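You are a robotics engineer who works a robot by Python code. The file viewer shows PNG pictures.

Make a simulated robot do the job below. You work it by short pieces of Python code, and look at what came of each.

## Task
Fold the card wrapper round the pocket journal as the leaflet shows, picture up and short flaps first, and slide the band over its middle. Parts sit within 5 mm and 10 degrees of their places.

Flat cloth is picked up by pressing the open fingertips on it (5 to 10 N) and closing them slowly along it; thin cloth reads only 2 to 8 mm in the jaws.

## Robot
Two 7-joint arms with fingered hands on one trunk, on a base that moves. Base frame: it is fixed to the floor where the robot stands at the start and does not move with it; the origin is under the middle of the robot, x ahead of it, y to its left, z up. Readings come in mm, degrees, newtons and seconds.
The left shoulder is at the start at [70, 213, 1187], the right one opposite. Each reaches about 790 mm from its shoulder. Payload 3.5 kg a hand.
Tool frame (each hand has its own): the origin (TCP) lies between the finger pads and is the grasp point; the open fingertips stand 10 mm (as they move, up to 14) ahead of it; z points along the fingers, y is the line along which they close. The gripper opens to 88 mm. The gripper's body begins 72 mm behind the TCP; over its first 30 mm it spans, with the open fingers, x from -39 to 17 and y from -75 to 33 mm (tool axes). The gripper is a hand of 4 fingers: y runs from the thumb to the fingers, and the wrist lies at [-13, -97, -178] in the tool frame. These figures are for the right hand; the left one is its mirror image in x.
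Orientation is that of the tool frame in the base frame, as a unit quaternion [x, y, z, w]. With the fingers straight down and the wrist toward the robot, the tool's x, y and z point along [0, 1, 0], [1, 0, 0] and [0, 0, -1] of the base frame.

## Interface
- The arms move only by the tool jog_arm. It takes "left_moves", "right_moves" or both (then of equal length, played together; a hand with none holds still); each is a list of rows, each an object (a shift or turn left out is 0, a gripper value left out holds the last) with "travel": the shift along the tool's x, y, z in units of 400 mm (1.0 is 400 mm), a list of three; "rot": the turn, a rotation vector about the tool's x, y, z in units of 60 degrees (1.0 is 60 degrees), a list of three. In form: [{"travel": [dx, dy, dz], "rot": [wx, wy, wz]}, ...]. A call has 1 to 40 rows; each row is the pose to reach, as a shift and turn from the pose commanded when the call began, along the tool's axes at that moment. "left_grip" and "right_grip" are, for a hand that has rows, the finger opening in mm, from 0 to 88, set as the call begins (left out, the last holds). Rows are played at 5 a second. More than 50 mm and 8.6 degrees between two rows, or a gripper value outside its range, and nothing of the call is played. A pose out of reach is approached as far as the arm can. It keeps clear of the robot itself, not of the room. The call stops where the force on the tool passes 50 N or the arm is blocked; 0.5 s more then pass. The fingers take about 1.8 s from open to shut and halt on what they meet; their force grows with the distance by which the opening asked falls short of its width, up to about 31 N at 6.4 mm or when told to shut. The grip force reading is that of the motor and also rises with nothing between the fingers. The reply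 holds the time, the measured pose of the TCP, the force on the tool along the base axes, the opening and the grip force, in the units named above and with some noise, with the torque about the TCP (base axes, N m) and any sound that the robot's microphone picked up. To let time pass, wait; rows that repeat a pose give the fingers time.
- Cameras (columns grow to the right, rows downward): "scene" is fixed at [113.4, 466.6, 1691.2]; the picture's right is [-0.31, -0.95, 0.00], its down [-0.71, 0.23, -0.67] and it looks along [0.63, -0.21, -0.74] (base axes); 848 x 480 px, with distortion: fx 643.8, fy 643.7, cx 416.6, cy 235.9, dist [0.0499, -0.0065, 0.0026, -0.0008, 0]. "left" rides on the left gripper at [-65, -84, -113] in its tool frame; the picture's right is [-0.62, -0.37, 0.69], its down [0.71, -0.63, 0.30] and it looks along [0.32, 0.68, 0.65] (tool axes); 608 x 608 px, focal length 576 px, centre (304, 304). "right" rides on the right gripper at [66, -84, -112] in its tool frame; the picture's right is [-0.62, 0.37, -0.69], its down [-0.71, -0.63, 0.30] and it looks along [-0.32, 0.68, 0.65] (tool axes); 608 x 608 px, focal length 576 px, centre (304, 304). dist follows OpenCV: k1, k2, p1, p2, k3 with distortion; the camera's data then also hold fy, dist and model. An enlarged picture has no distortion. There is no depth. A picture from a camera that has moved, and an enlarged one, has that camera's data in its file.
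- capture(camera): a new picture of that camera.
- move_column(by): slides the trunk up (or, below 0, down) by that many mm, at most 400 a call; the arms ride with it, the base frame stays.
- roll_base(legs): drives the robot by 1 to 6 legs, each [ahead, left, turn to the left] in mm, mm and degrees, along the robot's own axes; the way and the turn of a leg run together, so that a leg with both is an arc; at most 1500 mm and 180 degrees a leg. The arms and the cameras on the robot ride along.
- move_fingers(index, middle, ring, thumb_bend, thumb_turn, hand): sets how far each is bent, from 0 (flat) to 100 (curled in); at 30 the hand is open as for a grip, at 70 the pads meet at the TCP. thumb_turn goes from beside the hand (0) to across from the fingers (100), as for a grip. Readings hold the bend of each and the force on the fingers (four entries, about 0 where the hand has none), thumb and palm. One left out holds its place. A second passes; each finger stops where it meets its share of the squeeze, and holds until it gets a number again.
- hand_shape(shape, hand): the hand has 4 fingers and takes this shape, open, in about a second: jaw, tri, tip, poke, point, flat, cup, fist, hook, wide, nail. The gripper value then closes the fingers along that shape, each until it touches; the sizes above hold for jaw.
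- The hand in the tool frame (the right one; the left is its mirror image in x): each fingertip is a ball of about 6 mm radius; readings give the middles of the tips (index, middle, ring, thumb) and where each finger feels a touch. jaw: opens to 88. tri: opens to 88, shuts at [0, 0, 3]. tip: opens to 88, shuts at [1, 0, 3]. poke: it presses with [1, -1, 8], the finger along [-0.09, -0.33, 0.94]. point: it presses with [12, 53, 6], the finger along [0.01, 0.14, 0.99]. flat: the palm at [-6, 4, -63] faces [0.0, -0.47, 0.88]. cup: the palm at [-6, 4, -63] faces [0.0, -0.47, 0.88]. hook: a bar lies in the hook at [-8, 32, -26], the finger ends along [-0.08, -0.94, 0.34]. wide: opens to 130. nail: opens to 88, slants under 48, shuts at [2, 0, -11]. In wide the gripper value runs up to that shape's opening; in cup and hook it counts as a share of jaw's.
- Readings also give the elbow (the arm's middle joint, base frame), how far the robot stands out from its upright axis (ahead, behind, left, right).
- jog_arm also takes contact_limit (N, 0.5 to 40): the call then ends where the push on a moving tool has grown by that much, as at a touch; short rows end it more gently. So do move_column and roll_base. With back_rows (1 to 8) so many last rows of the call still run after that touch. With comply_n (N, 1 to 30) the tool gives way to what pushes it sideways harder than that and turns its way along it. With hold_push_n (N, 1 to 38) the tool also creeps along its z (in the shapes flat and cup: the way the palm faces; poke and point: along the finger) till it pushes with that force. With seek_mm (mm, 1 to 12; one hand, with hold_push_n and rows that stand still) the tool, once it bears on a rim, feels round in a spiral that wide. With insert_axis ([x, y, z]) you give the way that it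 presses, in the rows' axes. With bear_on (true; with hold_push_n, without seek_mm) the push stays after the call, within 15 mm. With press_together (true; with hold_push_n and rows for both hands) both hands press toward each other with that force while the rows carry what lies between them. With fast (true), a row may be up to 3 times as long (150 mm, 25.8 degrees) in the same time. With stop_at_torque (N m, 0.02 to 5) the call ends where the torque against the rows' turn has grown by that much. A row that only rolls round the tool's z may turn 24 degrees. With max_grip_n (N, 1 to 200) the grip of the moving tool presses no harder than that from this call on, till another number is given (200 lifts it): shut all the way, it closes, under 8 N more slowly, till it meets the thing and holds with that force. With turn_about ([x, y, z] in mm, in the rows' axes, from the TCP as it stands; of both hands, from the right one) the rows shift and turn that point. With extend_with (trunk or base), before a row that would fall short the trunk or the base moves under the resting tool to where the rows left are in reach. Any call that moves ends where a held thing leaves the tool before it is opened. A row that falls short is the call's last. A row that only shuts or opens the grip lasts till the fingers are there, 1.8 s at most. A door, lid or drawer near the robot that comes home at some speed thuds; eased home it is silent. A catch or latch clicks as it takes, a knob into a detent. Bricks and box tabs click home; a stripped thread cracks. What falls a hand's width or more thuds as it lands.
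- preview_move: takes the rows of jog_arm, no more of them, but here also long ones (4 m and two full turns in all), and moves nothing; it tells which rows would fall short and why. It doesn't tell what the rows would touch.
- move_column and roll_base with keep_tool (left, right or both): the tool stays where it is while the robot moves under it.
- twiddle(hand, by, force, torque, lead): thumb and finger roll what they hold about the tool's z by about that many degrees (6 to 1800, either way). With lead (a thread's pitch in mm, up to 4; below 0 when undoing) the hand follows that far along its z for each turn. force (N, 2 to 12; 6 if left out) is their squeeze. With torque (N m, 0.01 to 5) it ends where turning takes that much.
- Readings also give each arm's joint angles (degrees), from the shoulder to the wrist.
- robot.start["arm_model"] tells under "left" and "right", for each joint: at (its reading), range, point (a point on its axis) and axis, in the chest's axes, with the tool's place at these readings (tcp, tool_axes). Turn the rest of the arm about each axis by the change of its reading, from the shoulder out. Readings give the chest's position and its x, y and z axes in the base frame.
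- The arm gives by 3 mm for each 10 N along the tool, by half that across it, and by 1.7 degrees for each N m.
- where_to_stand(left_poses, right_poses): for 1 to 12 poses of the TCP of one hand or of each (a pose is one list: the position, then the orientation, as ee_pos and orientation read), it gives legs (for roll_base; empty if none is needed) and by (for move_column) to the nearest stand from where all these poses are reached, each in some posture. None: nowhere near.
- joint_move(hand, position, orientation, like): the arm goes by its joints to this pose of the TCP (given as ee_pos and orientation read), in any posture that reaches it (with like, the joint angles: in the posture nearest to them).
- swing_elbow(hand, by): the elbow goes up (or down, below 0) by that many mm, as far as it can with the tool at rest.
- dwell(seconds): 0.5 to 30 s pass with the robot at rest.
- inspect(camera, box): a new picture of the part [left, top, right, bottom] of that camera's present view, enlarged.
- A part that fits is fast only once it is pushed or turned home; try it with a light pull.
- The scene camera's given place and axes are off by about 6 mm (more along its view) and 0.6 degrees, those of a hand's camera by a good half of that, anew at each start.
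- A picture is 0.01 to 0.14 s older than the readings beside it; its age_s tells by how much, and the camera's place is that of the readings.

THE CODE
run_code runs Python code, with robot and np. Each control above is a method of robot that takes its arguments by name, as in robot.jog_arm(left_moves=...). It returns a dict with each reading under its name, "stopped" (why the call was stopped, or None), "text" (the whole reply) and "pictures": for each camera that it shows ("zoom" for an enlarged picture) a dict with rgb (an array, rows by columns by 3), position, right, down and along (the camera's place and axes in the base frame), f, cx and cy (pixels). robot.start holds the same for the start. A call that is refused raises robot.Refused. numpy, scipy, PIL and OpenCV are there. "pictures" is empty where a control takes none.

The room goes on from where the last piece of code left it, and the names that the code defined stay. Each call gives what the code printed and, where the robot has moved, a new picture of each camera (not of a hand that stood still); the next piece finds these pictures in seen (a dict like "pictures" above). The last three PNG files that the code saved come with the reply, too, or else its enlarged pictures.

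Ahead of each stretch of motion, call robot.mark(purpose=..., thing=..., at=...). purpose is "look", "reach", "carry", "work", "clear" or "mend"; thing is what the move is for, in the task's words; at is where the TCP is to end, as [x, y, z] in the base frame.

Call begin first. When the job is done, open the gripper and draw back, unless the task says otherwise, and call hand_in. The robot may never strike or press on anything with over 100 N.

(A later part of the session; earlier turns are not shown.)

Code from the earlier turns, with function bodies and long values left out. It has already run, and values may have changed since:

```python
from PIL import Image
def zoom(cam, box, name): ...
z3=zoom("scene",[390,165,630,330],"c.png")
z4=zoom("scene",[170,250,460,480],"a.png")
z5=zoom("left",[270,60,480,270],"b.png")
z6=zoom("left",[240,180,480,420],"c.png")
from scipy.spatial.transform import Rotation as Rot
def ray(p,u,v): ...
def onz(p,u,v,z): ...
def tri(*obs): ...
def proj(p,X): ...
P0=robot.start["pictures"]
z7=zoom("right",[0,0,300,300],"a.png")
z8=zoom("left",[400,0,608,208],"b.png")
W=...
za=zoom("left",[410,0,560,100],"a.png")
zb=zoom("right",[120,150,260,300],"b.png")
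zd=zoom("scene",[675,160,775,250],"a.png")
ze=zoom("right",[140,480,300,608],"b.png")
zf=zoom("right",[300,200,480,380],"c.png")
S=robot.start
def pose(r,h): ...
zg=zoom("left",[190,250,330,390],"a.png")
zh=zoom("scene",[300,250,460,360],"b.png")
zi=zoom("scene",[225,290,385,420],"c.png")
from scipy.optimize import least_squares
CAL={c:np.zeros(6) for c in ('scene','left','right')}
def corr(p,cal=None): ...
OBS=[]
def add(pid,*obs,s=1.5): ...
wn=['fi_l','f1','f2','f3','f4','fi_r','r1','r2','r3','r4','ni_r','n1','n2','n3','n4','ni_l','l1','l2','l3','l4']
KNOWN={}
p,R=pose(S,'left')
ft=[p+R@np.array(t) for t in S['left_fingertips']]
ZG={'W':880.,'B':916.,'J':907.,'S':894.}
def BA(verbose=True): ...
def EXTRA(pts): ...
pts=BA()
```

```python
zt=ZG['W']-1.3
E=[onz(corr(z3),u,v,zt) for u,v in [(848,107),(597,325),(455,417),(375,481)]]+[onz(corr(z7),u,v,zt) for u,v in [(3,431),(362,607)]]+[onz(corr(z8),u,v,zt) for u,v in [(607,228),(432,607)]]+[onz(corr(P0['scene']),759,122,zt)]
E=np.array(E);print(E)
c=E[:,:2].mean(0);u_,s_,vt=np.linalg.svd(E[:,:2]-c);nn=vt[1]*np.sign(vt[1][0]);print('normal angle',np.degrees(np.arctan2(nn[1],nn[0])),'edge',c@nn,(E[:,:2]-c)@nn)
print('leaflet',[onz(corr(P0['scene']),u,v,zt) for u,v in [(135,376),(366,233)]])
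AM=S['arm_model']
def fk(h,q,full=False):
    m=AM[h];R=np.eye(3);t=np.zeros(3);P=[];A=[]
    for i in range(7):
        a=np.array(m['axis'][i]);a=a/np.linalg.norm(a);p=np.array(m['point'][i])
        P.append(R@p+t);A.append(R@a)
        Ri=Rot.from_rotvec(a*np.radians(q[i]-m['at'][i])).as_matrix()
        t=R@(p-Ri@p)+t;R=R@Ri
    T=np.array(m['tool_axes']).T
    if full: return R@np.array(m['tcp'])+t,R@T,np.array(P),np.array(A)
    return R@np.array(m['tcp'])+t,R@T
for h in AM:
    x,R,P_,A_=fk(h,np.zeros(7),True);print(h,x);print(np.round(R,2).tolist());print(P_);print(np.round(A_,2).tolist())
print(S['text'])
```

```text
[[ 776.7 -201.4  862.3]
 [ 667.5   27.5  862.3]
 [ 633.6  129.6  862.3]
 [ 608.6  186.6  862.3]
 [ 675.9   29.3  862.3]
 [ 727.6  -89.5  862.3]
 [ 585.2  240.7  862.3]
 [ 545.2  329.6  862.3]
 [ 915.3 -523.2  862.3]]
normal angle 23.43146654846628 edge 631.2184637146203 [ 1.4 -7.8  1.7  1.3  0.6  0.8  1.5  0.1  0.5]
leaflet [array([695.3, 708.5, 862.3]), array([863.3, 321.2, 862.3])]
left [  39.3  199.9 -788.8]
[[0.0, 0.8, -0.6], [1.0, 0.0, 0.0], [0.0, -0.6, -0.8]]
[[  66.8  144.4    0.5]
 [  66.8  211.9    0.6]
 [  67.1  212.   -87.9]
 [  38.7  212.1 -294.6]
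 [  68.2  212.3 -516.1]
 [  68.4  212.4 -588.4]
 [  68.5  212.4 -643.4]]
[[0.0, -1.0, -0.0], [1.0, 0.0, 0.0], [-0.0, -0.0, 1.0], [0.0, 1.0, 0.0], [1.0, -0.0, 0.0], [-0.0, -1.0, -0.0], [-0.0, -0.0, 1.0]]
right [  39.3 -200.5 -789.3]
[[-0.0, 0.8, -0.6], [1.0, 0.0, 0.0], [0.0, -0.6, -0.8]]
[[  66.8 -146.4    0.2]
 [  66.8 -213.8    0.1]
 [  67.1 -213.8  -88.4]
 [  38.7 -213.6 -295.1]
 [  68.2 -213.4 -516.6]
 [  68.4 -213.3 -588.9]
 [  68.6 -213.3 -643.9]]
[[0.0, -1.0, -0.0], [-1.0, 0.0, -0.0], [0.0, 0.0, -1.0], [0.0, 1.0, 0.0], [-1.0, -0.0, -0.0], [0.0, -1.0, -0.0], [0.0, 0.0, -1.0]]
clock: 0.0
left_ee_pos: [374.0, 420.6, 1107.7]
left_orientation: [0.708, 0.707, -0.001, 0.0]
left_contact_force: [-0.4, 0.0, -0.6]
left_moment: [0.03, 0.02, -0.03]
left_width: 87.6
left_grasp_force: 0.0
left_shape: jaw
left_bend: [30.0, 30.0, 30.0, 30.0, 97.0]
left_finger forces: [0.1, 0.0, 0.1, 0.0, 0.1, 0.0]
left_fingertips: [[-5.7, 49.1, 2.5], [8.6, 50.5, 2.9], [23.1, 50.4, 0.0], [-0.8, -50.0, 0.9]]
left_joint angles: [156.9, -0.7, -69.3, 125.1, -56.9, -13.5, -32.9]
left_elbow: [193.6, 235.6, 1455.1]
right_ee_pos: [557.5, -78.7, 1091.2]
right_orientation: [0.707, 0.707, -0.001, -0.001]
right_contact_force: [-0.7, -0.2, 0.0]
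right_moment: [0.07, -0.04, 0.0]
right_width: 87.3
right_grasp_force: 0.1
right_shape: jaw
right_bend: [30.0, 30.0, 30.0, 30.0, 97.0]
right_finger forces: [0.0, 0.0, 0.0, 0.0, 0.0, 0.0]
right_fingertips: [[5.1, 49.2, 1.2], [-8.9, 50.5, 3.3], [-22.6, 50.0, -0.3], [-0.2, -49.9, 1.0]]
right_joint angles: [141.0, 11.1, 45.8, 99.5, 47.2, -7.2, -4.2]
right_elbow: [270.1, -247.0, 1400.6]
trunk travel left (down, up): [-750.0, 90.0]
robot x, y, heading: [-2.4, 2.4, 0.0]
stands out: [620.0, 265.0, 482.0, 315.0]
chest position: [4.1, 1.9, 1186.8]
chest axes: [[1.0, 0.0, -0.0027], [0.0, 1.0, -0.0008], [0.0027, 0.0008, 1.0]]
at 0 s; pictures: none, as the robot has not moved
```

```python
TH=23.4; NN=np.array([np.cos(np.radians(TH)),np.sin(np.radians(TH)),0]); TT=np.array([-NN[1],NN[0],0]); ZZ=np.array([0,0,1.])
TAB={'edge':631.2,'t0':-200.,'z':862.3}
def Wd(a,b,h): return NN*(TAB['edge']+a)+TT*(TAB['t0']+b)+ZZ*(TAB['z']+h)
def Tb(X): X=np.array(X,float); return np.array([X@NN-TAB['edge'],X@TT-TAB['t0'],X[2]-TAB['z']])
R0=np.array([[0,1,0],[1,0,0],[0,0,-1.]]).T
def Ori(yaw,pitch=0,roll=0):
    # yaw from the table normal; pitch lifts tool y; roll about the heading (positive: left side up)
    return Rot.from_euler('z',TH+yaw,degrees=True).as_matrix()@Rot.from_euler('x',roll,degrees=True).as_matrix()@Rot.from_euler('y',-pitch,degrees=True).as_matrix()@R0
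def ik(h,X,R,chest,head,q0=None,tries=8,seed=0):
    Rc=Rot.from_euler('z',head,degrees=True).as_matrix()
    x=Rc.T@(np.array(X)-chest);Rl=Rc.T@R
    rg=np.array(AM[h]['range']);mid=rg.mean(1);half=(rg[:,1]-rg[:,0])/2
    def res(q):
        a,b=fk(h,q)
        return np.r_[(a-x),Rot.from_matrix(b@Rl.T).as_rotvec()*200,2*((q-mid)/half)**3]
    rs=np.random.RandomState(seed);out=[]
    for k in range(tries):
        s=q0 if (q0 is not None and k==0) else mid+half*rs.uniform(-.7,.7,7)
        so=least_squares(res,np.clip(s,rg[:,0]+.1,rg[:,1]-.1),bounds=(rg[:,0],rg[:,1]),max_nfev=60)
        err=np.linalg.norm(so.fun[:6]);mar=np.min(np.minimum(so.x-rg[:,0],rg[:,1]-so.x))
        out.append((err,mar,so.x,so.cost))
    out.sort(key=lambda o:o[3])
    return out
FLAT=np.array([0,89,-16.])
def tipP(a,b,h,R,tip): return Wd(a,b,h)-R@tip
KP=[('right','drag0',Wd(125,-10,10),Ori(-12)),('right','drag1',Wd(50,0,10),Ori(0))]
for yw in (0,45,80):
    R=Ori(yw,15);KP+=[('right','near0_%d'%yw,tipP(-105,0,-10,R,FLAT),R),('right','near1_%d'%yw,tipP(10,0,32,R,FLAT),R)]
R=Ori(0,15);KP+=[('right','rflap',tipP(-15,-140,-10,R,FLAT),R),('left','lflap',tipP(-15,130,-10,R,FLAT),R)]
R=Ori(60,0);KP+=[('right','hold',tipP(95,0,32,R,FLAT),R)]
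R=Ori(-70,5);KP+=[('left','far',tipP(175,40,8,R,FLAT),R)]
KP+=[('left','journal',Wd(144,372,20),Ori(-90)),('left','place',Wd(35,0,15),Ori(-90)),('left','band',Wd(172,252,25),Ori(4)),('left','ins0',Wd(-85,0,20),Ori(-90))]
def evalstand(d,s,zc,tries=3):
    chest=Wd(-d,s,0);chest[2]=zc
    for h,nm,X,R in KP:
        o=ik(h,X,R,chest,TH,q0=np.array([30,30,0,90,0,0,0.]),tries=tries)[0]
        el=fk(h,o[2],True)[2][3]
        print(h,nm,'err %.1f margin %.0f'%o[:2],np.round(o[2]),'elbow',np.round(el))
import time;t=time.time()
evalstand(420,90,1230);print(time.time()-t)
```

```text
right drag0 err 0.0 margin 33 [100.  10.  47.  91.  51.  28.   3.] elbow [ 360. -244.   32.]
right drag1 err 0.0 margin 33 [102.  14.  46. 111.  48.  39.   2.] elbow [ 356. -265.   43.]
right near0_0 err 3.4 margin 0 [ 66.   8.  29. 132.   1. 115. -29.] elbow [ 325. -243. -142.]
right near1_0 err 0.0 margin 12 [ 74.  30.  50. 132.   8.  96. -48.] elbow [ 318. -341.  -92.]
right near0_45 err 0.0 margin 12 [  61.   63.   32.  132.  -46.   22. -142.] elbow [ 183. -470.  -93.]
right near1_45 err 0.0 margin 18 [  99.   44.   10.  126.  -40.   25. -107.] elbow [ 283. -416.    5.]
right near0_80 err 0.0 margin 30 [  96.   38.   -2.  114.  -43.   -8. -122.] elbow [ 301. -396.   -2.]
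right near1_80 err 0.0 margin 45 [ 104.   35.    6.   99.  -37.  -20. -103.] elbow [ 311. -379.   32.]
right rflap err 0.1 margin 14 [   6.   62.   95.  130.  -64.   43. -148.] elbow [  87. -462. -161.]
left lflap err 0.0 margin 14 [ 63.  19.  53. 122.  12. 101. -44.] elbow [ 314.  285. -145.]
right hold err 0.0 margin 40 [109.  39.  27. 104.   1.  -4. -89.] elbow [ 300. -388.   55.]
left far err 0.0 margin 39 [ 89.  16.  44.  67.   2. -20. -88.] elbow [356. 273. -24.]
left journal err 0.0 margin 39 [ 90.  29.  19.  41. -31. -63. -90.] elbow [330. 346. -26.]
left place err 0.0 margin 30 [ 90.   7.  60.  80.  24. -13. -99.] elbow [363. 223. -12.]
left band err 0.0 margin 46 [100.  24.  48.  86.  38.  23. -25.] elbow [345. 310.  29.]
left ins0 err 0.0 margin 35 [ 88.  13.  65. 109.  29.  10. -93.] elbow [360. 254. -21.]
6.99758243560791
at 0 s; pictures: none, as the robot has not moved
```

```python
tgt=Wd(-440,90,0)[:2]; cur=np.array(S['robot x, y, heading'][:2]); th=np.radians(TH)
V=np.array([[np.sin(th)/th,-(1-np.cos(th))/th],[(1-np.cos(th))/th,np.sin(th)/th]])
leg=np.linalg.solve(V,tgt-cur);print(tgt,leg)
robot.mark(purpose="reach",thing="card wrapper",at=[float(v) for v in Wd(117,11,229)])
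r=robot.roll_base(legs=[[float(leg[0]),float(leg[1]),TH]])
print(r['text']);LAST=r
print(r['pictures'].keys())
```

```text
[219.2 -25. ] [212.9 -72.3]
clock: 2.5
left_ee_pos: [399.8, 506.2, 1107.3]
left_orientation: [0.55, 0.835, -0.001, 0.001]
left_contact_force: [0.1, 0.8, 0.1]
left_moment: [-0.01, -0.03, -0.05]
left_width: 87.6
left_grasp_force: 0.0
left_shape: jaw
left_bend: [30.0, 30.0, 30.0, 30.0, 97.0]
left_finger forces: [0.1, 0.0, 0.1, 0.0, 0.0, 0.0]
left_fingertips: [[-5.7, 49.1, 2.5], [8.6, 50.5, 2.9], [23.1, 50.4, 0.0], [-0.8, -50.0, 0.9]]
left_joint angles: [156.9, -0.7, -69.4, 125.0, -56.9, -13.7, -32.8]
left_elbow: [309.3, 265.3, 1456.0]
right_ee_pos: [764.2, 121.6, 1091.3]
right_orientation: [0.55, 0.835, 0.0, 0.0]
right_contact_force: [-0.2, -0.3, -0.2]
right_moment: [0.01, 0.02, 0.02]
right_width: 87.3
right_grasp_force: 0.0
right_shape: jaw
right_bend: [30.0, 30.0, 30.0, 30.0, 97.0]
right_finger forces: [0.0, 0.0, 0.1, 0.0, 0.0, 0.1]
right_fingertips: [[5.1, 49.2, 1.2], [-8.9, 50.5, 3.3], [-22.6, 50.0, -0.3], [-0.2, -49.9, 1.0]]
right_joint angles: [141.0, 11.0, 45.8, 99.5, 47.2, -7.3, -4.2]
right_elbow: [568.2, -148.5, 1402.6]
trunk travel left (down, up): [-750.0, 90.0]
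robot x, y, heading: [219.5, -27.7, 23.3]
stands out: [620.0, 265.0, 483.0, 314.0]
chest position: [225.4, -24.5, 1187.2]
chest axes: [[0.9184, 0.3956, -0.0027], [-0.3956, 0.9184, -0.0008], [0.0022, 0.0018, 1.0]]
dict_keys([])
at 3 s; pictures: scene, right, left
```

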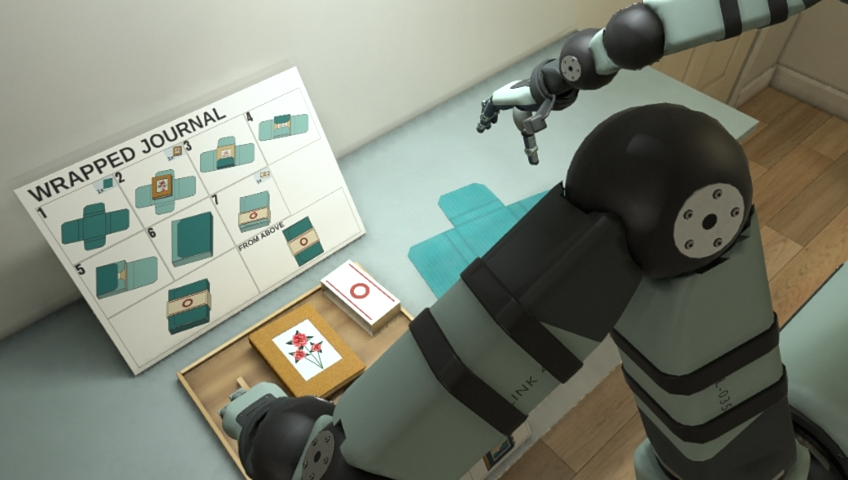

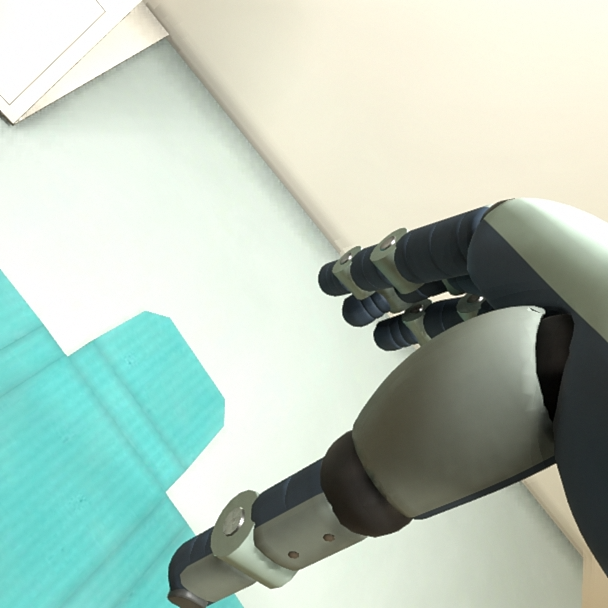

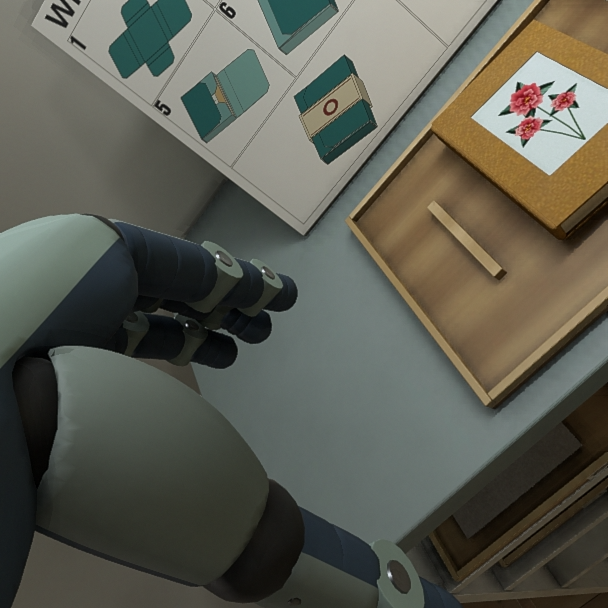

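```python
def zoom(cam, box, name):
    r=robot.inspect(camera=cam, box=box)
    p=r["pictures"]["zoom"];p['cam']=cam
    Image.fromarray(p["rgb"]).save(name)
    return p
y1=zoom("right",[0,280,250,530],"a.png")
y2=zoom("left",[400,10,608,290],"b.png")
y3=zoom("scene",[460,70,580,180],"c.png")
for k in ['W_fi_l','W_f1','W_f2','W_f3','W_f4','W_fi_r']: print(k,proj(corr(y1),pts[k]))
for k in ['J_p1','J_p2','J_p3','J_p4','J_st','J_nl','J_fl','J_fr','S_a','S_b','S_c','S_d']: print(k,proj(corr(y2),pts[k]))
p,R=pose(LAST,'right')
for t in LAST['right_fingertips']: print(proj(corr(y3),p+R@np.array(t)))
```

```text
W_fi_l [161.2 183. ]
W_f1 [351.8  73.1]
W_f2 [412.1  90.5]
W_f3 [548.1 290.4]
W_f4 [546.1 355.3]
W_fi_r [406.  517.6]
J_p1 [452.9  88.2]
J_p2 [654.6 198.7]
J_p3 [484.6 361.8]
J_p4 [316.6 234.2]
J_st [558.8 280.8]
J_nl [496.3 473.3]
J_fl [232.  247.9]
J_fr [449.   21.3]
S_a [217.6 429.3]
S_b [231.4 415. ]
S_c [381.3 561.8]
S_d [363.6 578.2]
[252.5 260.8]
[278.5 246.8]
[308.5 222.7]
[481.6 399.8]
at 3 s; pictures: a.png, b.png, c.png
```

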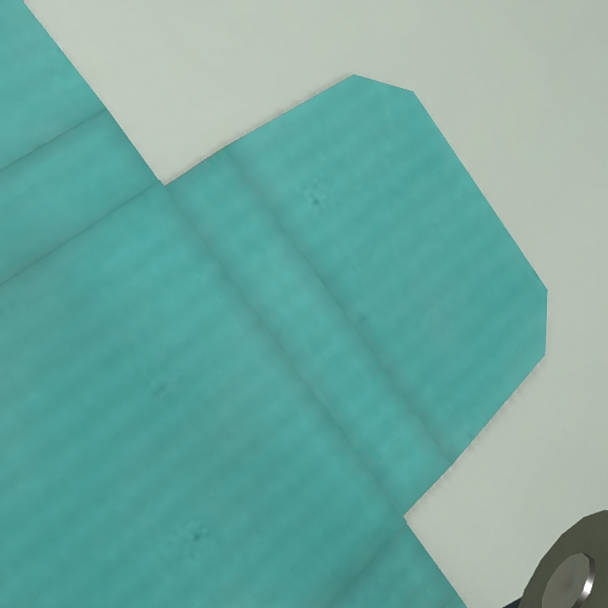

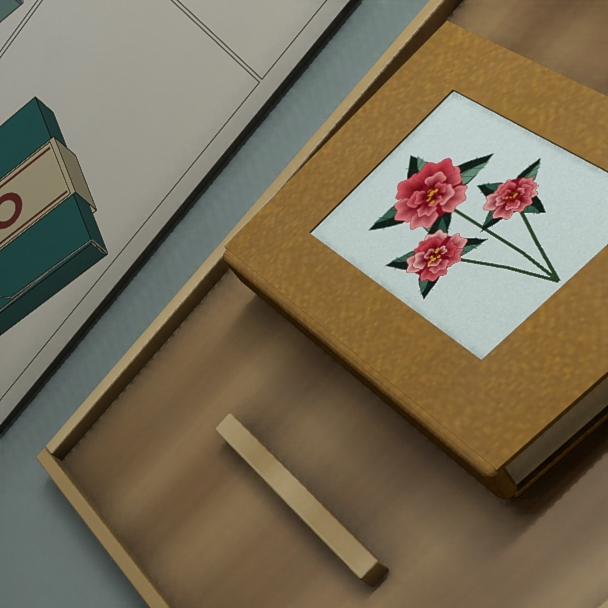

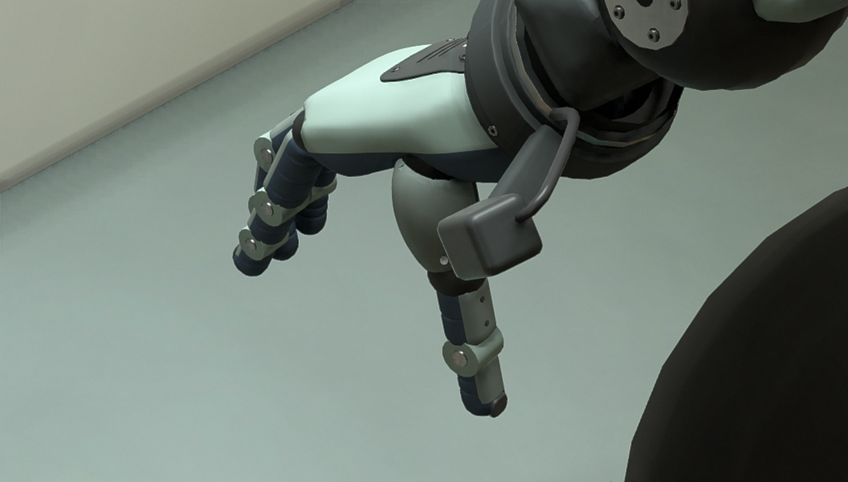

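```python
for k,uv in zip(['W_fi_l','W_f1','W_f2','W_f3','W_f4','W_fi_r'],[(164,185),(353,74),(414,92),(548,290),(545,356),(404,518)]): add(k,(y1,*uv))
for k,uv in zip(['J_p1','J_p3','J_p4','J_st','J_fr','S_a','S_b','S_c','S_d'],[(453,90),(482,360),(310,234),(558,279),(449,21),(216,428),(230,413),(379,561),(361,578)]): add(k,(y2,*uv),s=2)
p,R=pose(LAST,'right')
for i,uv in [(0,(251,260)),(2,(311,219)),(3,(480,399))]:
    KNOWN['Kr%db'%i]=p+R@np.array(LAST['right_fingertips'][i]); add('Kr%db'%i,(y3,*uv),s=3)
pts=BA()
TAB['z']=ZG['W']-1.3
for k,v in pts.items():
    if k[0]!='K': print(k,Tb(v))
zt=TAB['z']
E=[onz(corr(z3),u,v,zt) for u,v in [(848,107),(455,417),(375,481)]]+[onz(corr(z7),u,v,zt) for u,v in [(3,431),(362,607)]]+[onz(corr(z8),u,v,zt) for u,v in [(607,228),(432,607)]]
print([Tb(e) for e in E])
Wc=np.mean([pts[k] for k in ['W_fi_l','W_fi_r','W_ni_l','W_ni_r']],0)
ud=(pts['W_f2']+pts['W_f3']-pts['W_n2']-pts['W_n3']);ud/=np.linalg.norm(ud);vd=np.cross(ZZ,ud)
print('wrapper',Tb(Wc),np.degrees(np.arctan2(ud[1],ud[0]))-TH)
for k,v in pts.items():
    if k[0]=='W': print(k,round((v-Wc)@ud,1),round((v-Wc)@vd,1))
for nm,uv in [('far 2nd crease L',(228,148)),('far 2nd R',(453,464)),('left 2nd',(106,111))]:
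    v=onz(corr(y1),*uv,ZG['W']);print(nm,round((v-Wc)@ud,1),round((v-Wc)@vd,1))
for nm,uv in [('right 2nd',(308,187)),('right 2nd',(122,430))]:
    v=onz(corr(z7),*uv,ZG['W']);print(nm,round((v-Wc)@ud,1),round((v-Wc)@vd,1))
```

```text
rms 0.7475798877643965
scene [-0.79, -2.98, -3.75, 0.1, -0.37, -0.27] [2.55, 2.46, 1.29, 0.14, 0.15, 0.08]
left [0.53, -1.47, 5.28, 0.16, 0.18, 0.02] [0.9, 0.86, 1.25, 0.1, 0.14, 0.11]
right [-1.81, 2.4, -2.74, 0.05, -0.03, -0.07] [0.95, 0.92, 1.83, 0.16, 0.18, 0.1]
{'W': (np.float64(862.3), np.float64(2.3)), 'B': (np.float64(897.4), np.float64(2.4)), 'J': (np.float64(887.7), np.float64(2.5)), 'S': (np.float64(875.0), np.float64(3.0))}
out J_p4 left [ 2.9 -0.4]
B_fl [229.9 286.4  36.4]
B_fr [234.1 226.6  36.4]
B_nl [111.4 278.1  36.4]
B_nr [115.6 218.4  36.4]
J_fl [222.4 420.   26.7]
J_fr [212.9 321.4  26.7]
J_nl [ 73.6 423.9  26.7]
J_nr [ 65.7 323.4  26.7]
J_p1 [190.4 339.5  26.7]
J_p2 [100.7 341.4  26.7]
J_p3 [104.4 401.7  26.7]
J_p4 [194.  399.9  26.7]
J_st [105.  372.1  26.7]
S_a [179.  470.7  13.9]
S_b [178.7 463.6  13.9]
S_c [ 88.9 464.6  13.9]
S_d [ 89.2 472.   13.9]
T_a [ 21.4 212.9  12. ]
W_f1 [259.6   8.2   1.3]
W_f2 [270.3  -8.8   1.3]
W_f3 [254.4 -79.9   1.3]
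W_f4 [237.4 -90.5   1.3]
W_fi_l [196.3  25.8   1.3]
W_fi_r [172.9 -79.5   1.3]
W_l1 [ 67.4 146.8   1.3]
W_l2 [ 83.9 157.3   1.3]
W_l3 [201.6 131.3   1.3]
W_l4 [212.4 114.6   1.3]
W_n1 [-41.4 -28.3   1.3]
W_n2 [-52.9 -11.6   1.3]
W_n3 [-37.1  59.5   1.3]
W_n4 [-21.7  70.1   1.3]
W_ni_l [44.5 59.4  1.3]
W_ni_r [ 21.4 -46.2   1.3]
W_r1 [ 146.3 -182.9    1.3]
W_r2 [ 129.8 -193.4    1.3]
W_r3 [  12.3 -167.3    1.3]
W_r4 [   2.2 -151.     1.3]
b_fl [228.7 286.7   6.9]
b_nl [112.1 277.9   4.9]
[array([   1.6, -293.9,    0. ]), array([ 2. , 66.9,  0. ]), array([  1.7, 129.2,   0. ]), array([  1. , -41.9,   0. ]), array([   1.3, -171.7,    0. ]), array([  1.7, 188.2,   0. ]), array([  0.4, 286. ,   0. ])]
wrapper [108.8 -10.1   1.3] -12.52899999650222
W_f1 143.3 50.7
W_f2 157.4 36.4
W_f3 157.3 -36.5
W_f4 143.0 -50.5
W_fi_l 77.7 54.1
W_fi_r 77.6 -53.8
W_l1 -74.4 144.2
W_l2 -60.6 158.0
W_l3 60.0 158.2
W_l4 74.1 144.2
W_n1 -142.6 -50.4
W_n2 -157.5 -36.5
W_n3 -157.5 36.3
W_n4 -144.7 50.0
W_ni_l -77.8 53.9
W_ni_r -77.5 -54.2
W_r1 74.1 -160.5
W_r2 60.4 -174.4
W_r3 -60.1 -174.4
W_r4 -73.5 -160.7
far 2nd crease L 98.0 52.8
far 2nd R 98.0 -53.2
left 2nd 76.8 77.1
right 2nd 77.0 -79.8
right 2nd -72.5 -80.4
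at 3 s; pictures: none, as the robot has not moved
```

```python
OBS=[(p_,('j'+i[1:] if i.startswith('J_') else i),u,v,s) for p_,i,u,v,s in OBS]
ZG.pop('J')
add('j_fl',(y2,224,250),s=4)
add('j_nl',(y2,499,471),s=4)
def EXTRA(pts):
    r=[]
    def rect(a,b,c,d,s,n=2):
        A,B,C,D=[pts[k][:n] for k in (a,b,c,d)]
        return list((A+C-B-D)/s)+[(np.linalg.norm(A-C)-np.linalg.norm(B-D))/s]
    r+=rect('W_fi_l','W_fi_r','W_ni_r','W_ni_l',1.)+rect('B_fl','B_fr','B_nr','B_nl',.5)+rect('j_p1','j_p2','j_p3','j_p4',.3,3)
    r+=rect('W_f2','W_f3','W_n2','W_n3',.7)+rect('W_l3','W_r2','W_r3','W_l2',.7)
    return r
pts=BA()
TAB['z']=ZG['W']-1.3
for k,v in pts.items():
    if k[0] in 'jSbBT': print(k,Tb(v))
y4=zoom("left",[500,150,608,258],"a.png")
y5=zoom("scene",[285,355,375,420],"b.png")
y6=zoom("left",[410,90,520,200],"c.png")
```

```text
rms 0.3489515215444125
scene [0.07, -2.53, -3.0, 0.12, -0.41, -0.3] [2.57, 2.41, 1.29, 0.14, 0.15, 0.08]
left [0.58, -1.99, 4.7, 0.11, 0.15, 0.12] [0.91, 0.87, 1.22, 0.1, 0.14, 0.11]
right [-1.82, 2.48, -2.38, 0.05, -0.02, -0.09] [0.95, 0.91, 1.84, 0.16, 0.17, 0.1]
{'W': (np.float64(861.9), np.float64(2.3)), 'B': (np.float64(897.9), np.float64(2.4)), 'S': (np.float64(876.8), np.float64(3.0))}
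B_fl [229.2 286.4  37.4]
B_fr [233.4 226.7  37.4]
B_nl [110.8 278.1  37.4]
B_nr [115.  218.5  37.4]
S_a [177.4 470.5  16.2]
S_b [177.  463.4  16.2]
S_c [ 87.6 464.4  16.2]
S_d [ 87.9 471.8  16.2]
T_a [ 21.5 212.5  12. ]
b_fl [227.8 286.8   8.1]
b_nl [111.4 278.    6.1]
j_fl [216.1 421.9  35.1]
j_fr [214.7 320.6  25.1]
j_nl [ 68.7 423.9  33.8]
j_nr [ 69.  321.9  22.2]
j_p1 [189.7 339.5  26.6]
j_p2 [100.8 340.6  25.8]
j_p3 [101.5 401.7  31.5]
j_p4 [190.4 400.7  32.3]
j_st [105.1 371.9  26.9]
at 3 s; pictures: a.png, b.png, c.png
```

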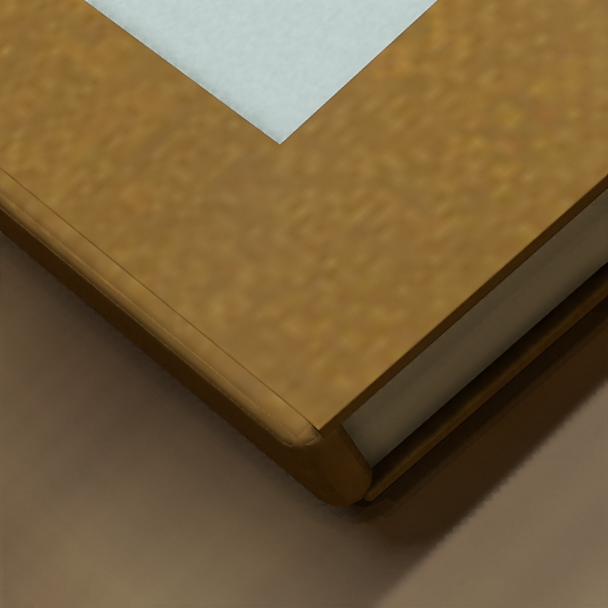

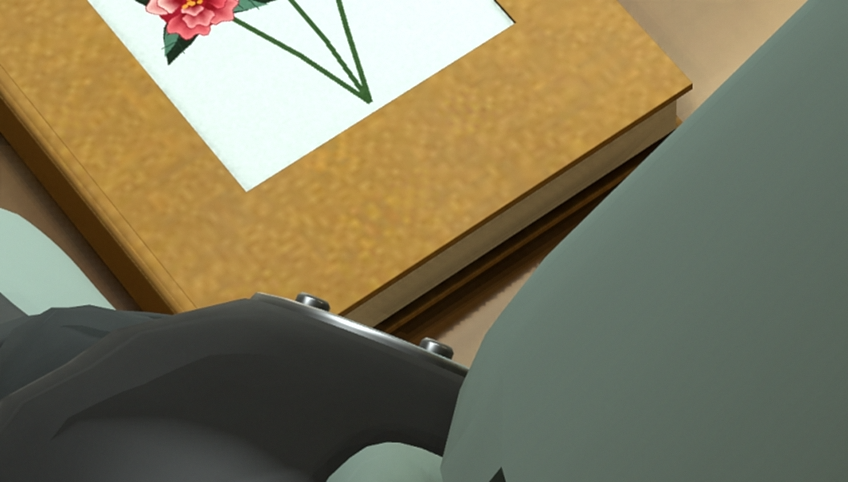

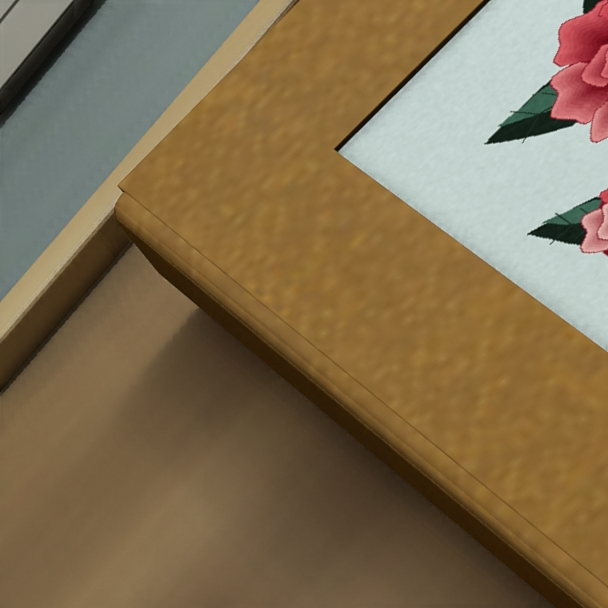

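```python
from scipy.interpolate import CubicSpline, PchipInterpolator
from scipy.spatial.transform import Slerp, RotationSpline
TAB['edge']=632.6
def rows_from(p0,Ra,poses):
    out=[]
    for X,R in poses:
        out.append({"travel":[float(v) for v in Ra.T@(np.array(X)-p0)/400],"rot":[float(v) for v in np.degrees(Rot.from_matrix(Ra.T@R).as_rotvec())/60]})
    return out
def dense(wps,m=400,smooth=True):
    P=np.array([w[0] for w in wps],float);Rs=Rot.from_matrix(np.array([w[1] for w in wps]))
    d=[max(np.linalg.norm(P[i+1]-P[i]),5*np.degrees((Rs[i].inv()*Rs[i+1]).magnitude()),1e-3) for i in range(len(P)-1)]
    s=np.r_[0,np.cumsum(d)];ss=np.linspace(0,s[-1],m)
    if smooth and len(P)>2:
        Q=np.array([Tb(x) for x in P]);Qq=PchipInterpolator(s,Q)(ss);PP=np.array([Wd(*q) for q in Qq])
    else: PP=np.array([np.interp(ss,s,P[:,k]) for k in range(3)]).T
    RR=Slerp(s,Rs)(ss)
    return PP,RR
def path(wps,n=None,step=30,ang=6.5,ease=True,smooth=True):
    PP,RR=dense(wps,smooth=smooth)
    c=np.maximum(np.linalg.norm(np.diff(PP,axis=0),axis=1)/step,np.degrees((RR[:-1].inv()*RR[1:]).magnitude())/ang)+1e-9
    c=np.r_[0,np.cumsum(c)]
    if n is None: n=int(np.ceil(c[-1]*(1.25 if ease else 1)))+(1 if ease else 0)
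    f=np.arange(1,n+1)/n
    if ease:
        k=.2;g=np.where(f<k,f*f/(2*k),np.where(f>1-k,(1-k)-(1-f)**2/(2*k),f-k/2))/(1-k);f=g
    idx=np.interp(f*c[-1],c,np.arange(len(c)))
    sl=Slerp(np.arange(len(c)),RR)
    return [(np.array([np.interp(i,np.arange(len(c)),PP[:,k]) for k in range(3)]),sl(min(i,len(c)-1)).as_matrix()) for i in idx]
def cur(h): return pose(LAST,h)
def ypr(R):
    M=Rot.from_euler('z',-TH,degrees=True).as_matrix()@R@R0.T
    y,ro,p=Rot.from_matrix(M).as_euler('ZXY',degrees=True);return np.array([y,-p,ro])
def tips(h,r=None):
    r=r or LAST;p,R=pose(r,h);return np.array([Tb(p+R@np.array(t)) for t in r[h+'_fingertips']])
def show(r=None,hands=('left','right')):
    r=r or LAST
    print('t',r['clock'],'stopped:',r['stopped'])
    for h in hands:
        p,R=pose(r,h);F=np.array(r[h+'_contact_force'])
        print(h,'tcp',Tb(p),'ypr',ypr(R),'F(a,b,z)',np.array([F@NN,F@TT,F[2]]),'w',r[h+'_width'],'grip',r[h+'_grasp_force'],r[h+'_shape'],'ff',r[h+'_finger forces'])
        print('   tips',tips(h,r).round(1).tolist(),'\n   q',r[h+'_joint angles'],'elbow',Tb(r[h+'_elbow']))
    known=('clock','left_','right_','trunk','robot x','stands','chest')
    for l in r['text'].split('\n'):
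        if not l.startswith(known) or 'touch' in l: print('  |',l)
def mk(L=None,Rr=None,base=None,**kw):
    a={};base=base or {}
    if L is not None: a['left_moves']=rows_from(*base.get('left',cur('left')),L)
    if Rr is not None: a['right_moves']=rows_from(*base.get('right',cur('right')),Rr)
    a.update(kw);return a
def go(L=None,Rr=None,base=None,**kw):
    global LAST
    LAST=robot.jog_arm(**mk(L,Rr,base,**kw));show(hands=[h for h,m in (('left',L),('right',Rr)) if m is not None]);return LAST
def pre(L=None,Rr=None,base=None):
    r=robot.preview_move(**mk(L,Rr,base));print(r['text'][:1500]);return r
def mark(purpose,thing,X): robot.mark(purpose=purpose,thing=thing,at=[round(float(v),1) for v in X])
Wc=np.mean([pts[k] for k in ['W_fi_l','W_fi_r','W_ni_l','W_ni_r']],0)
ud=(pts['W_f2']+pts['W_f3']-pts['W_n2']-pts['W_n3']);ud/=np.linalg.norm(ud);vd=np.cross(ZZ,ud)
wy=np.degrees(np.arctan2(ud[1],ud[0]))-TH
Jc=np.mean([pts['j_'+k] for k in ('fl','fr','nl','nr')],0)
print(Tb(Wc),wy,Tb(Jc))
Rd0=Ori(wy,1.2);Xd0=Wc+20*ud+4*vd+ZZ*(9+14)
RJ=Ori(-90.8,-5.8);XJ=Jc+NN*(-5)+TT*0.7
PL=path([cur('left'),(XJ-RJ[:,2]*75,RJ)],n=18)
PR=path([cur('right'),(Xd0,Rd0)],n=18)
r=pre(PL,PR);print([k for k in r])
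```

```text
[107.6 -10.5   1.3] -12.487189739334664 [140.7 372.1  29.1]
every row is in reach
left fingertips at the last pose, as now bent (base frame): [[652.0, 409.0, 958.0], [665.0, 414.0, 957.0], [678.0, 419.0, 960.0], [619.0, 502.0, 969.0]]
right fingertips at the last pose, as now bent (base frame): [[828.0, 121.0, 884.0], [832.0, 107.0, 883.0], [834.0, 93.0, 886.0], [732.0, 97.0, 883.0]]
['stopped', 'text', 'every row is in reach', 'left fingertips at the last pose, as now bent (base frame)', 'right fingertips at the last pose, as now bent (base frame)', 'pictures']
at 3 s; pictures: scene
```

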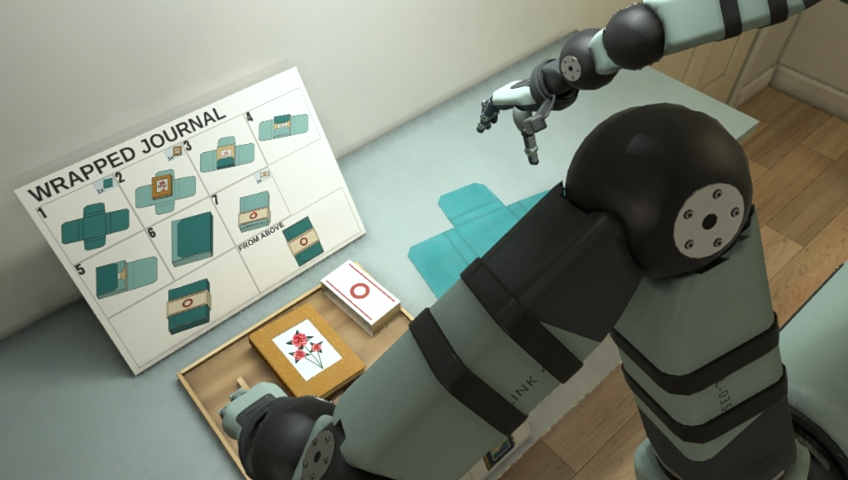

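```python
mark("reach","pocket journal and card wrapper",PL[-1][0])
LAST=robot.hand_shape(shape="wide",hand="left");print(LAST['left_fingertips'],LAST['left_width'],LAST['left_bend'])
go(PL,PR,left_grip=120)
print(LAST['left_fingertips'],LAST['left_bend'])
```

```text
[[-4.7, 69.3, -10.5], [8.9, 70.3, -10.2], [22.8, 68.1, -11.8], [2.4, -69.1, -12.1]] 127.0 [14.0, 16.0, 15.0, 0.0, 100.0]
t 8.3 stopped: None
left tcp [133.1 363.5 104.4] ypr [-90.4  -5.7  -0.3] F(a,b,z) [0.7 0.9 0. ] w 120.0 grip 0.0 wide ff [0.0, 0.0, 0.0, 0.0, 0.0, 0.1]
   tips [[127.7, 297.2, 106.1], [141.5, 297.8, 105.2], [155.2, 295.7, 108.3], [133.1, 429.6, 119.7]] 
   q [107.8, 21.9, -6.6, 43.2, -66.8, -59.0, -53.2] elbow [-101.7  412.   380.9]
right tcp [128.1 -13.7  24.4] ypr [-12.1   0.9  -0.2] F(a,b,z) [0.6 0.4 0.3] w 87.3 grip 0.1 jaw ff [0.0, 0.1, 0.1, 0.0, 0.1, 0.1]
   tips [[177.3, -19.0, 24.0], [175.6, -33.0, 21.9], [172.2, -46.3, 25.6], [79.3, -3.4, 22.7]] 
   q [114.9, 2.8, 35.9, 95.3, 43.9, 16.7, 12.1] elbow [ -93.6 -124.9  430.5]
  | left joints allow a turn about the tool's z of: [10.0, -110.0]
  | right joints allow a turn about the tool's z of: [60.0, -150.0]
[[-5.0, 65.9, -8.2], [8.8, 65.3, -7.3], [22.5, 67.0, -10.6], [-0.6, -67.2, -8.7]] [19.0, 19.0, 16.0, 0.0, 100.0]
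at 8 s; pictures: scene, right, left
```

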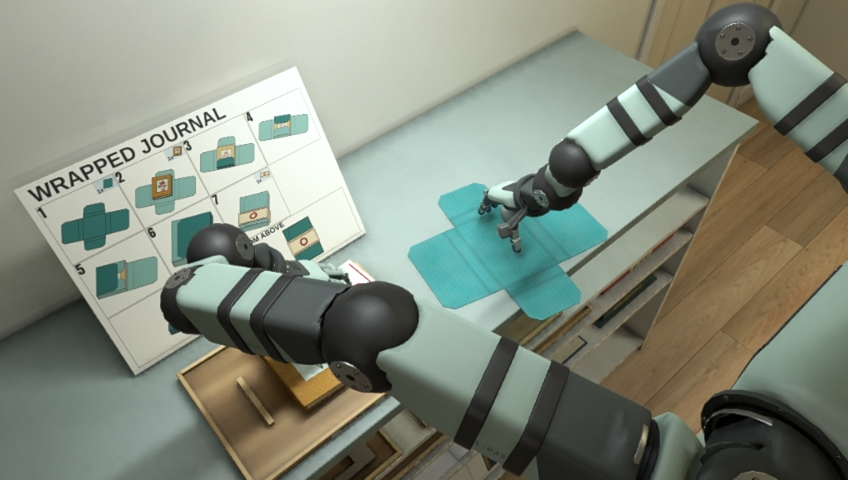

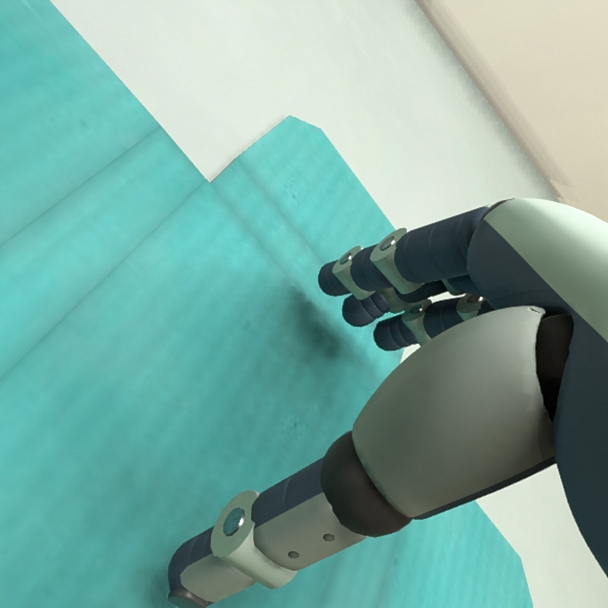

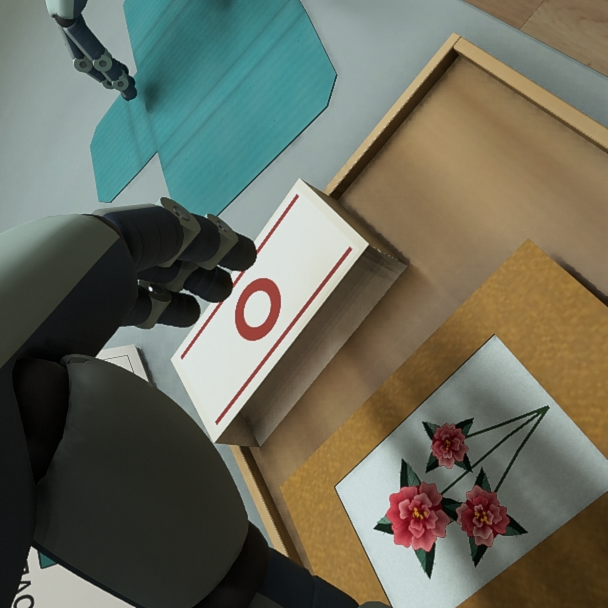

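```python
SEEN2={k:dict(v,cam=k) for k,v in seen.items()}
x1=zoom("left",[280,165,420,305],"a.png")
x2=zoom("left",[160,335,300,475],"b.png")
x3=zoom("left",[260,220,608,568],"c.png")
for k in ['B_nr','B_nl','b_nl']: print(k,proj(corr(x1),pts[k]))
for k in ['B_fr','B_fl','b_fl']: print(k,proj(corr(x2),pts[k]))
for k in ['j_p1','j_p2','j_p3','j_st','j_nr','j_fr']: print(k,proj(corr(x3),pts[k]))
for k in ['W_fi_l','W_f1','W_f2','W_r1','W_r2']: print(k,proj(corr(SEEN2['right']),pts[k]))
for k in ['W_fi_l','W_f1','W_f2','W_l1','W_l2','T_a']: print(k,proj(corr(SEEN2['left']),pts[k]))
```

```text
B_nr [83.1 49.4]
B_nl [380.7 332. ]
b_nl [544.6 430.8]
B_fr [47.7 94.8]
B_fl [232.8 453.8]
b_fl [430.5 467.5]
j_p1 [128.2 458.1]
j_p2 [406.  194.7]
j_p3 [627.2 441.4]
j_st [494.4 322.6]
j_nr [464.5  32.2]
j_fr [ 34.4 456.9]
W_fi_l [211.7 184.5]
W_f1 [291.5 116.3]
W_f2 [323.5 130.5]
W_r1 [523.3 561. ]
W_r2 [535.6 607.8]
W_fi_l [156.9 150.7]
W_f1 [110.  201.5]
W_f2 [ 98.9 200.4]
W_l1 [335.8  73.3]
W_l2 [326.2 104.7]
T_a [450.6  35.4]
at 8 s; pictures: a.png, b.png, c.png
```

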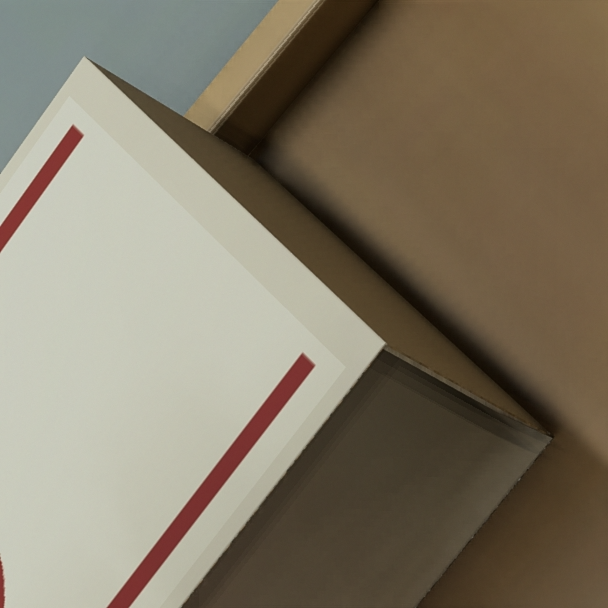

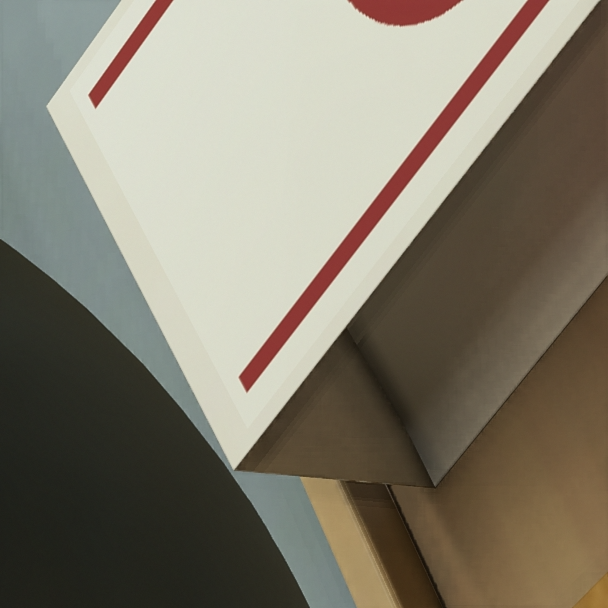

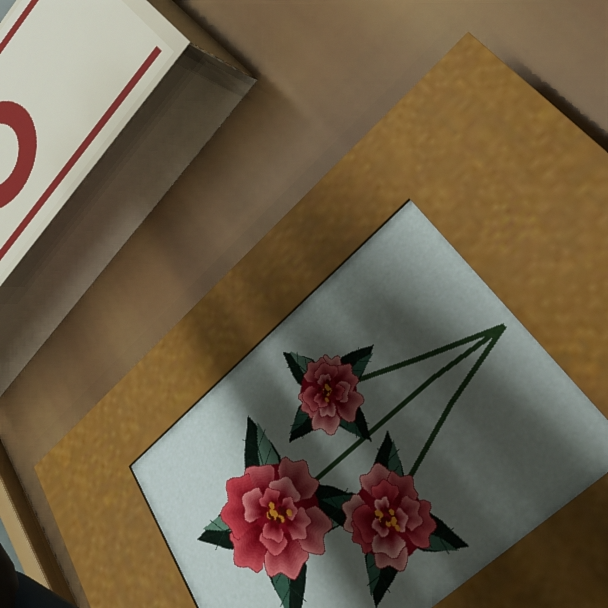

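```python
for k,uv in zip(['B_nr','B_nl','b_nl'],[(86,57),(386,344),(553,437)]): add(k,(x1,*uv),s=3)
for k,uv in zip(['B_fr','B_fl','b_fl'],[(46,107),(234,470),(436,488)]): add(k,(x2,*uv),s=3)
for k,uv in zip(['j_p1','j_p2','j_st','j_nr','j_fr'],[(131,467),(410,199),(503,327),(470,32),(34,467)]): add(k,(x3,*uv),s=2)
for k,uv in zip(['W_fi_l','W_f1','W_f2'],[(210,182),(290,115),(322,129)]): add(k,(SEEN2['right'],*uv),s=1.2)
for k,uv in zip(['W_fi_l','W_f1','W_f2','W_l1','W_l2'],[(158,151),(110,203),(99,202),(337,75),(328,106)]): add(k,(SEEN2['left'],*uv),s=1.2)
pts=BA()
print('table z',ZG['W']-1.3,TAB)
for k,v in pts.items():
    if k[0] in 'jSbBT': print(k,Tb(v))
p,R=cur('right')
mark("reach","card wrapper",p-ZZ*14)
go(None,[(p-ZZ*d,Rd0) for d in (5,9,12,14,16,18,20)],contact_limit=2.5)
```

```text
rms 0.3846089728926746
scene [2.23, -3.26, -4.51, 0.08, -0.58, -0.26] [2.29, 2.1, 1.05, 0.12, 0.13, 0.06]
left [0.04, -2.11, 6.0, 0.04, 0.2, 0.1] [0.6, 0.73, 0.64, 0.08, 0.09, 0.07]
right [-1.53, 2.92, -0.72, 0.19, -0.12, -0.09] [0.63, 0.65, 0.91, 0.09, 0.1, 0.07]
{'W': (np.float64(860.7), np.float64(0.9)), 'B': (np.float64(896.9), np.float64(1.0)), 'S': (np.float64(875.1), np.float64(1.9))}
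table z 859.4290992144446 {'edge': 632.6, 't0': -200.0, 'z': np.float64(860.5738785110198)}
B_fl [229.5 286.9  36.3]
B_fr [233.8 227.   36.3]
B_nl [110.6 278.6  36.3]
B_nr [114.8 218.7  36.3]
S_a [177.6 471.3  14.5]
S_b [177.3 464.2  14.5]
S_c [ 87.7 465.2  14.5]
S_d [ 88.  472.6  14.5]
T_a [ 20.2 213.7  12.6]
b_fl [229.6 286.9   4.9]
b_nl [110.5 278.8   5.7]
j_fl [216.9 422.6  33. ]
j_fr [217.1 320.5  21.9]
j_nl [ 68.2 424.5  32.9]
j_nr [ 67.6 322.7  22.7]
j_p1 [190.4 340.   24.7]
j_p2 [100.1 341.1  25.3]
j_p3 [100.9 402.4  30.8]
j_p4 [191.2 401.3  30.2]
j_st [103.7 372.8  27.1]
t 10.2 stopped: stopped in row 7 (right hand): the force on the tool changed by as much as was asked; the commanded pose now lies on the row's line, as far along as the tool got
right tcp [126.4 -10.   10.3] ypr [-12.7   1.3   0. ] F(a,b,z) [ 0.2 -1.1  1.7] w 87.9 grip 0.1 jaw ff [0.1, 0.0, 0.0, 0.0, 0.5, 0.0]
   tips [[175.6, -15.8, 10.3], [173.8, -29.8, 8.2], [170.2, -43.0, 11.7], [77.7, 0.7, 8.2]] 
   q [112.7, 1.9, 35.3, 94.4, 43.6, 18.5, 13.3] elbow [ -89.3 -121.2  412.8]
  | right_touch: [-, -, -, [-0.1, -50.4, 6.1]]
  | right joints allow a turn about the tool's z of: [60.0, -150.0]
  | stopped in row 7 (right hand): the force on the tool changed by as much as was asked; the commanded pose now lies on the row's line, as far along as the tool got
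at 10 s; pictures: scene, right
```

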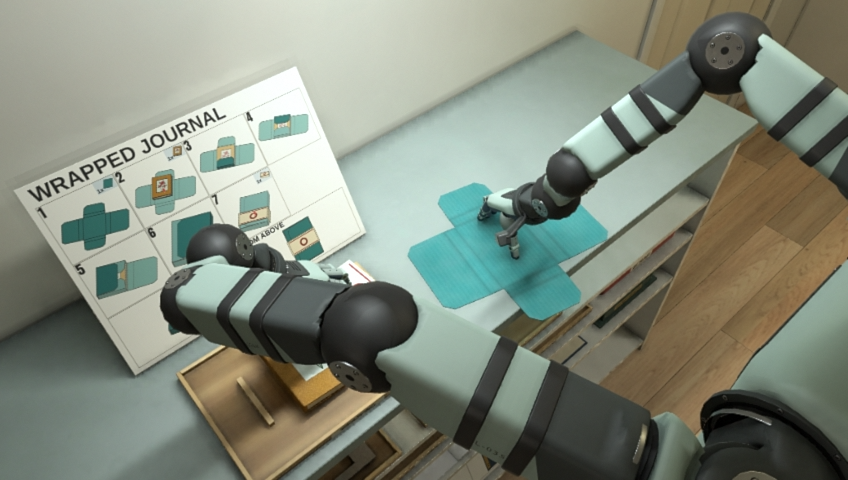

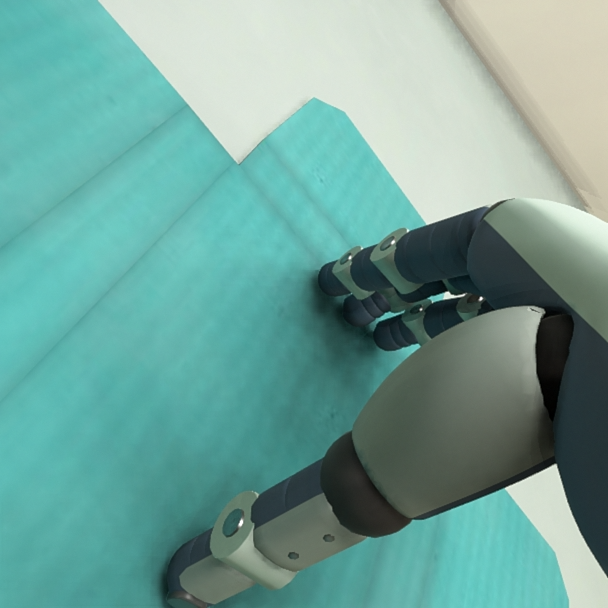

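```python
Wc=np.mean([pts[k] for k in ['W_fi_l','W_fi_r','W_ni_l','W_ni_r']],0)
ud=(pts['W_f2']+pts['W_f3']-pts['W_n2']-pts['W_n3']);ud/=np.linalg.norm(ud);vd=np.cross(ZZ,ud)
wy=np.degrees(np.arctan2(ud[1],ud[0]))-TH
WM={k:np.array([(v-Wc)@ud,(v-Wc)@vd]) for k,v in pts.items() if k[0]=='W'}
print(Tb(Wc),wy);print({k:v.round(1).tolist() for k,v in WM.items()})
p,R=cur('right');y0=ypr(R)
Rz=Rot.from_euler('z',-wy,degrees=True).as_matrix()
Wt=Wd(36.5,0,0);Wt[2]=Wc[2]
Xe=Wt+Rz@(p-Wc);Ra=Ori(y0[0],1.0);Re=Rz@Ra
print(Tb(Xe),ypr(Re))
mark("work","card wrapper",Xe)
go(None,[(p,Ra)]*4+path([(p,Ra),(Xe,Re)],n=13),hold_push_n=5)
```

```text
[108.8 -10.5   0.2] -12.414319159226768
{'W_f1': [143.6, 50.7], 'W_f2': [157.7, 36.4], 'W_f3': [157.6, -36.5], 'W_f4': [143.2, -50.6], 'W_fi_l': [77.8, 54.1], 'W_fi_r': [77.8, -53.9], 'W_l1': [-74.3, 144.6], 'W_l2': [-60.5, 158.4], 'W_l3': [60.3, 158.5], 'W_l4': [74.4, 144.4], 'W_n1': [-143.1, -50.4], 'W_n2': [-157.9, -36.5], 'W_n3': [-157.9, 36.4], 'W_n4': [-145.1, 50.1], 'W_ni_l': [-78.0, 54.0], 'W_ni_r': [-77.6, -54.2], 'W_r1': [74.1, -160.6], 'W_r2': [60.4, -174.6], 'W_r3': [-60.3, -174.5], 'W_r4': [-73.7, -160.8]}
[53.6  4.2 10.3] [-0.3  1.   0. ]
t 14.1 stopped: None
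right tcp [55.6  3.1  8.4] ypr [-0.4  1.1  0. ] F(a,b,z) [2.2 0.3 5.4] w 76.6 grip 0.1 jaw ff [0.1, 2.3, 0.1, 0.0, 4.3, 0.0]
   tips [[104.8, 7.8, 8.2], [103.9, -6.1, 6.4], [105.4, -19.9, 9.7], [10.4, 3.5, 6.5]] 
   q [117.2, 3.5, 34.9, 112.6, 39.5, 29.3, 11.1] elbow [ -94.9 -130.9  440. ]
  | right_touch: [-, [-8.3, 49.8, 9.9], -, [3.4, -50.2, 7.5]]
  | right joints allow a turn about the tool's z of: [90.0, -230.0]
at 14 s; pictures: scene, right
```

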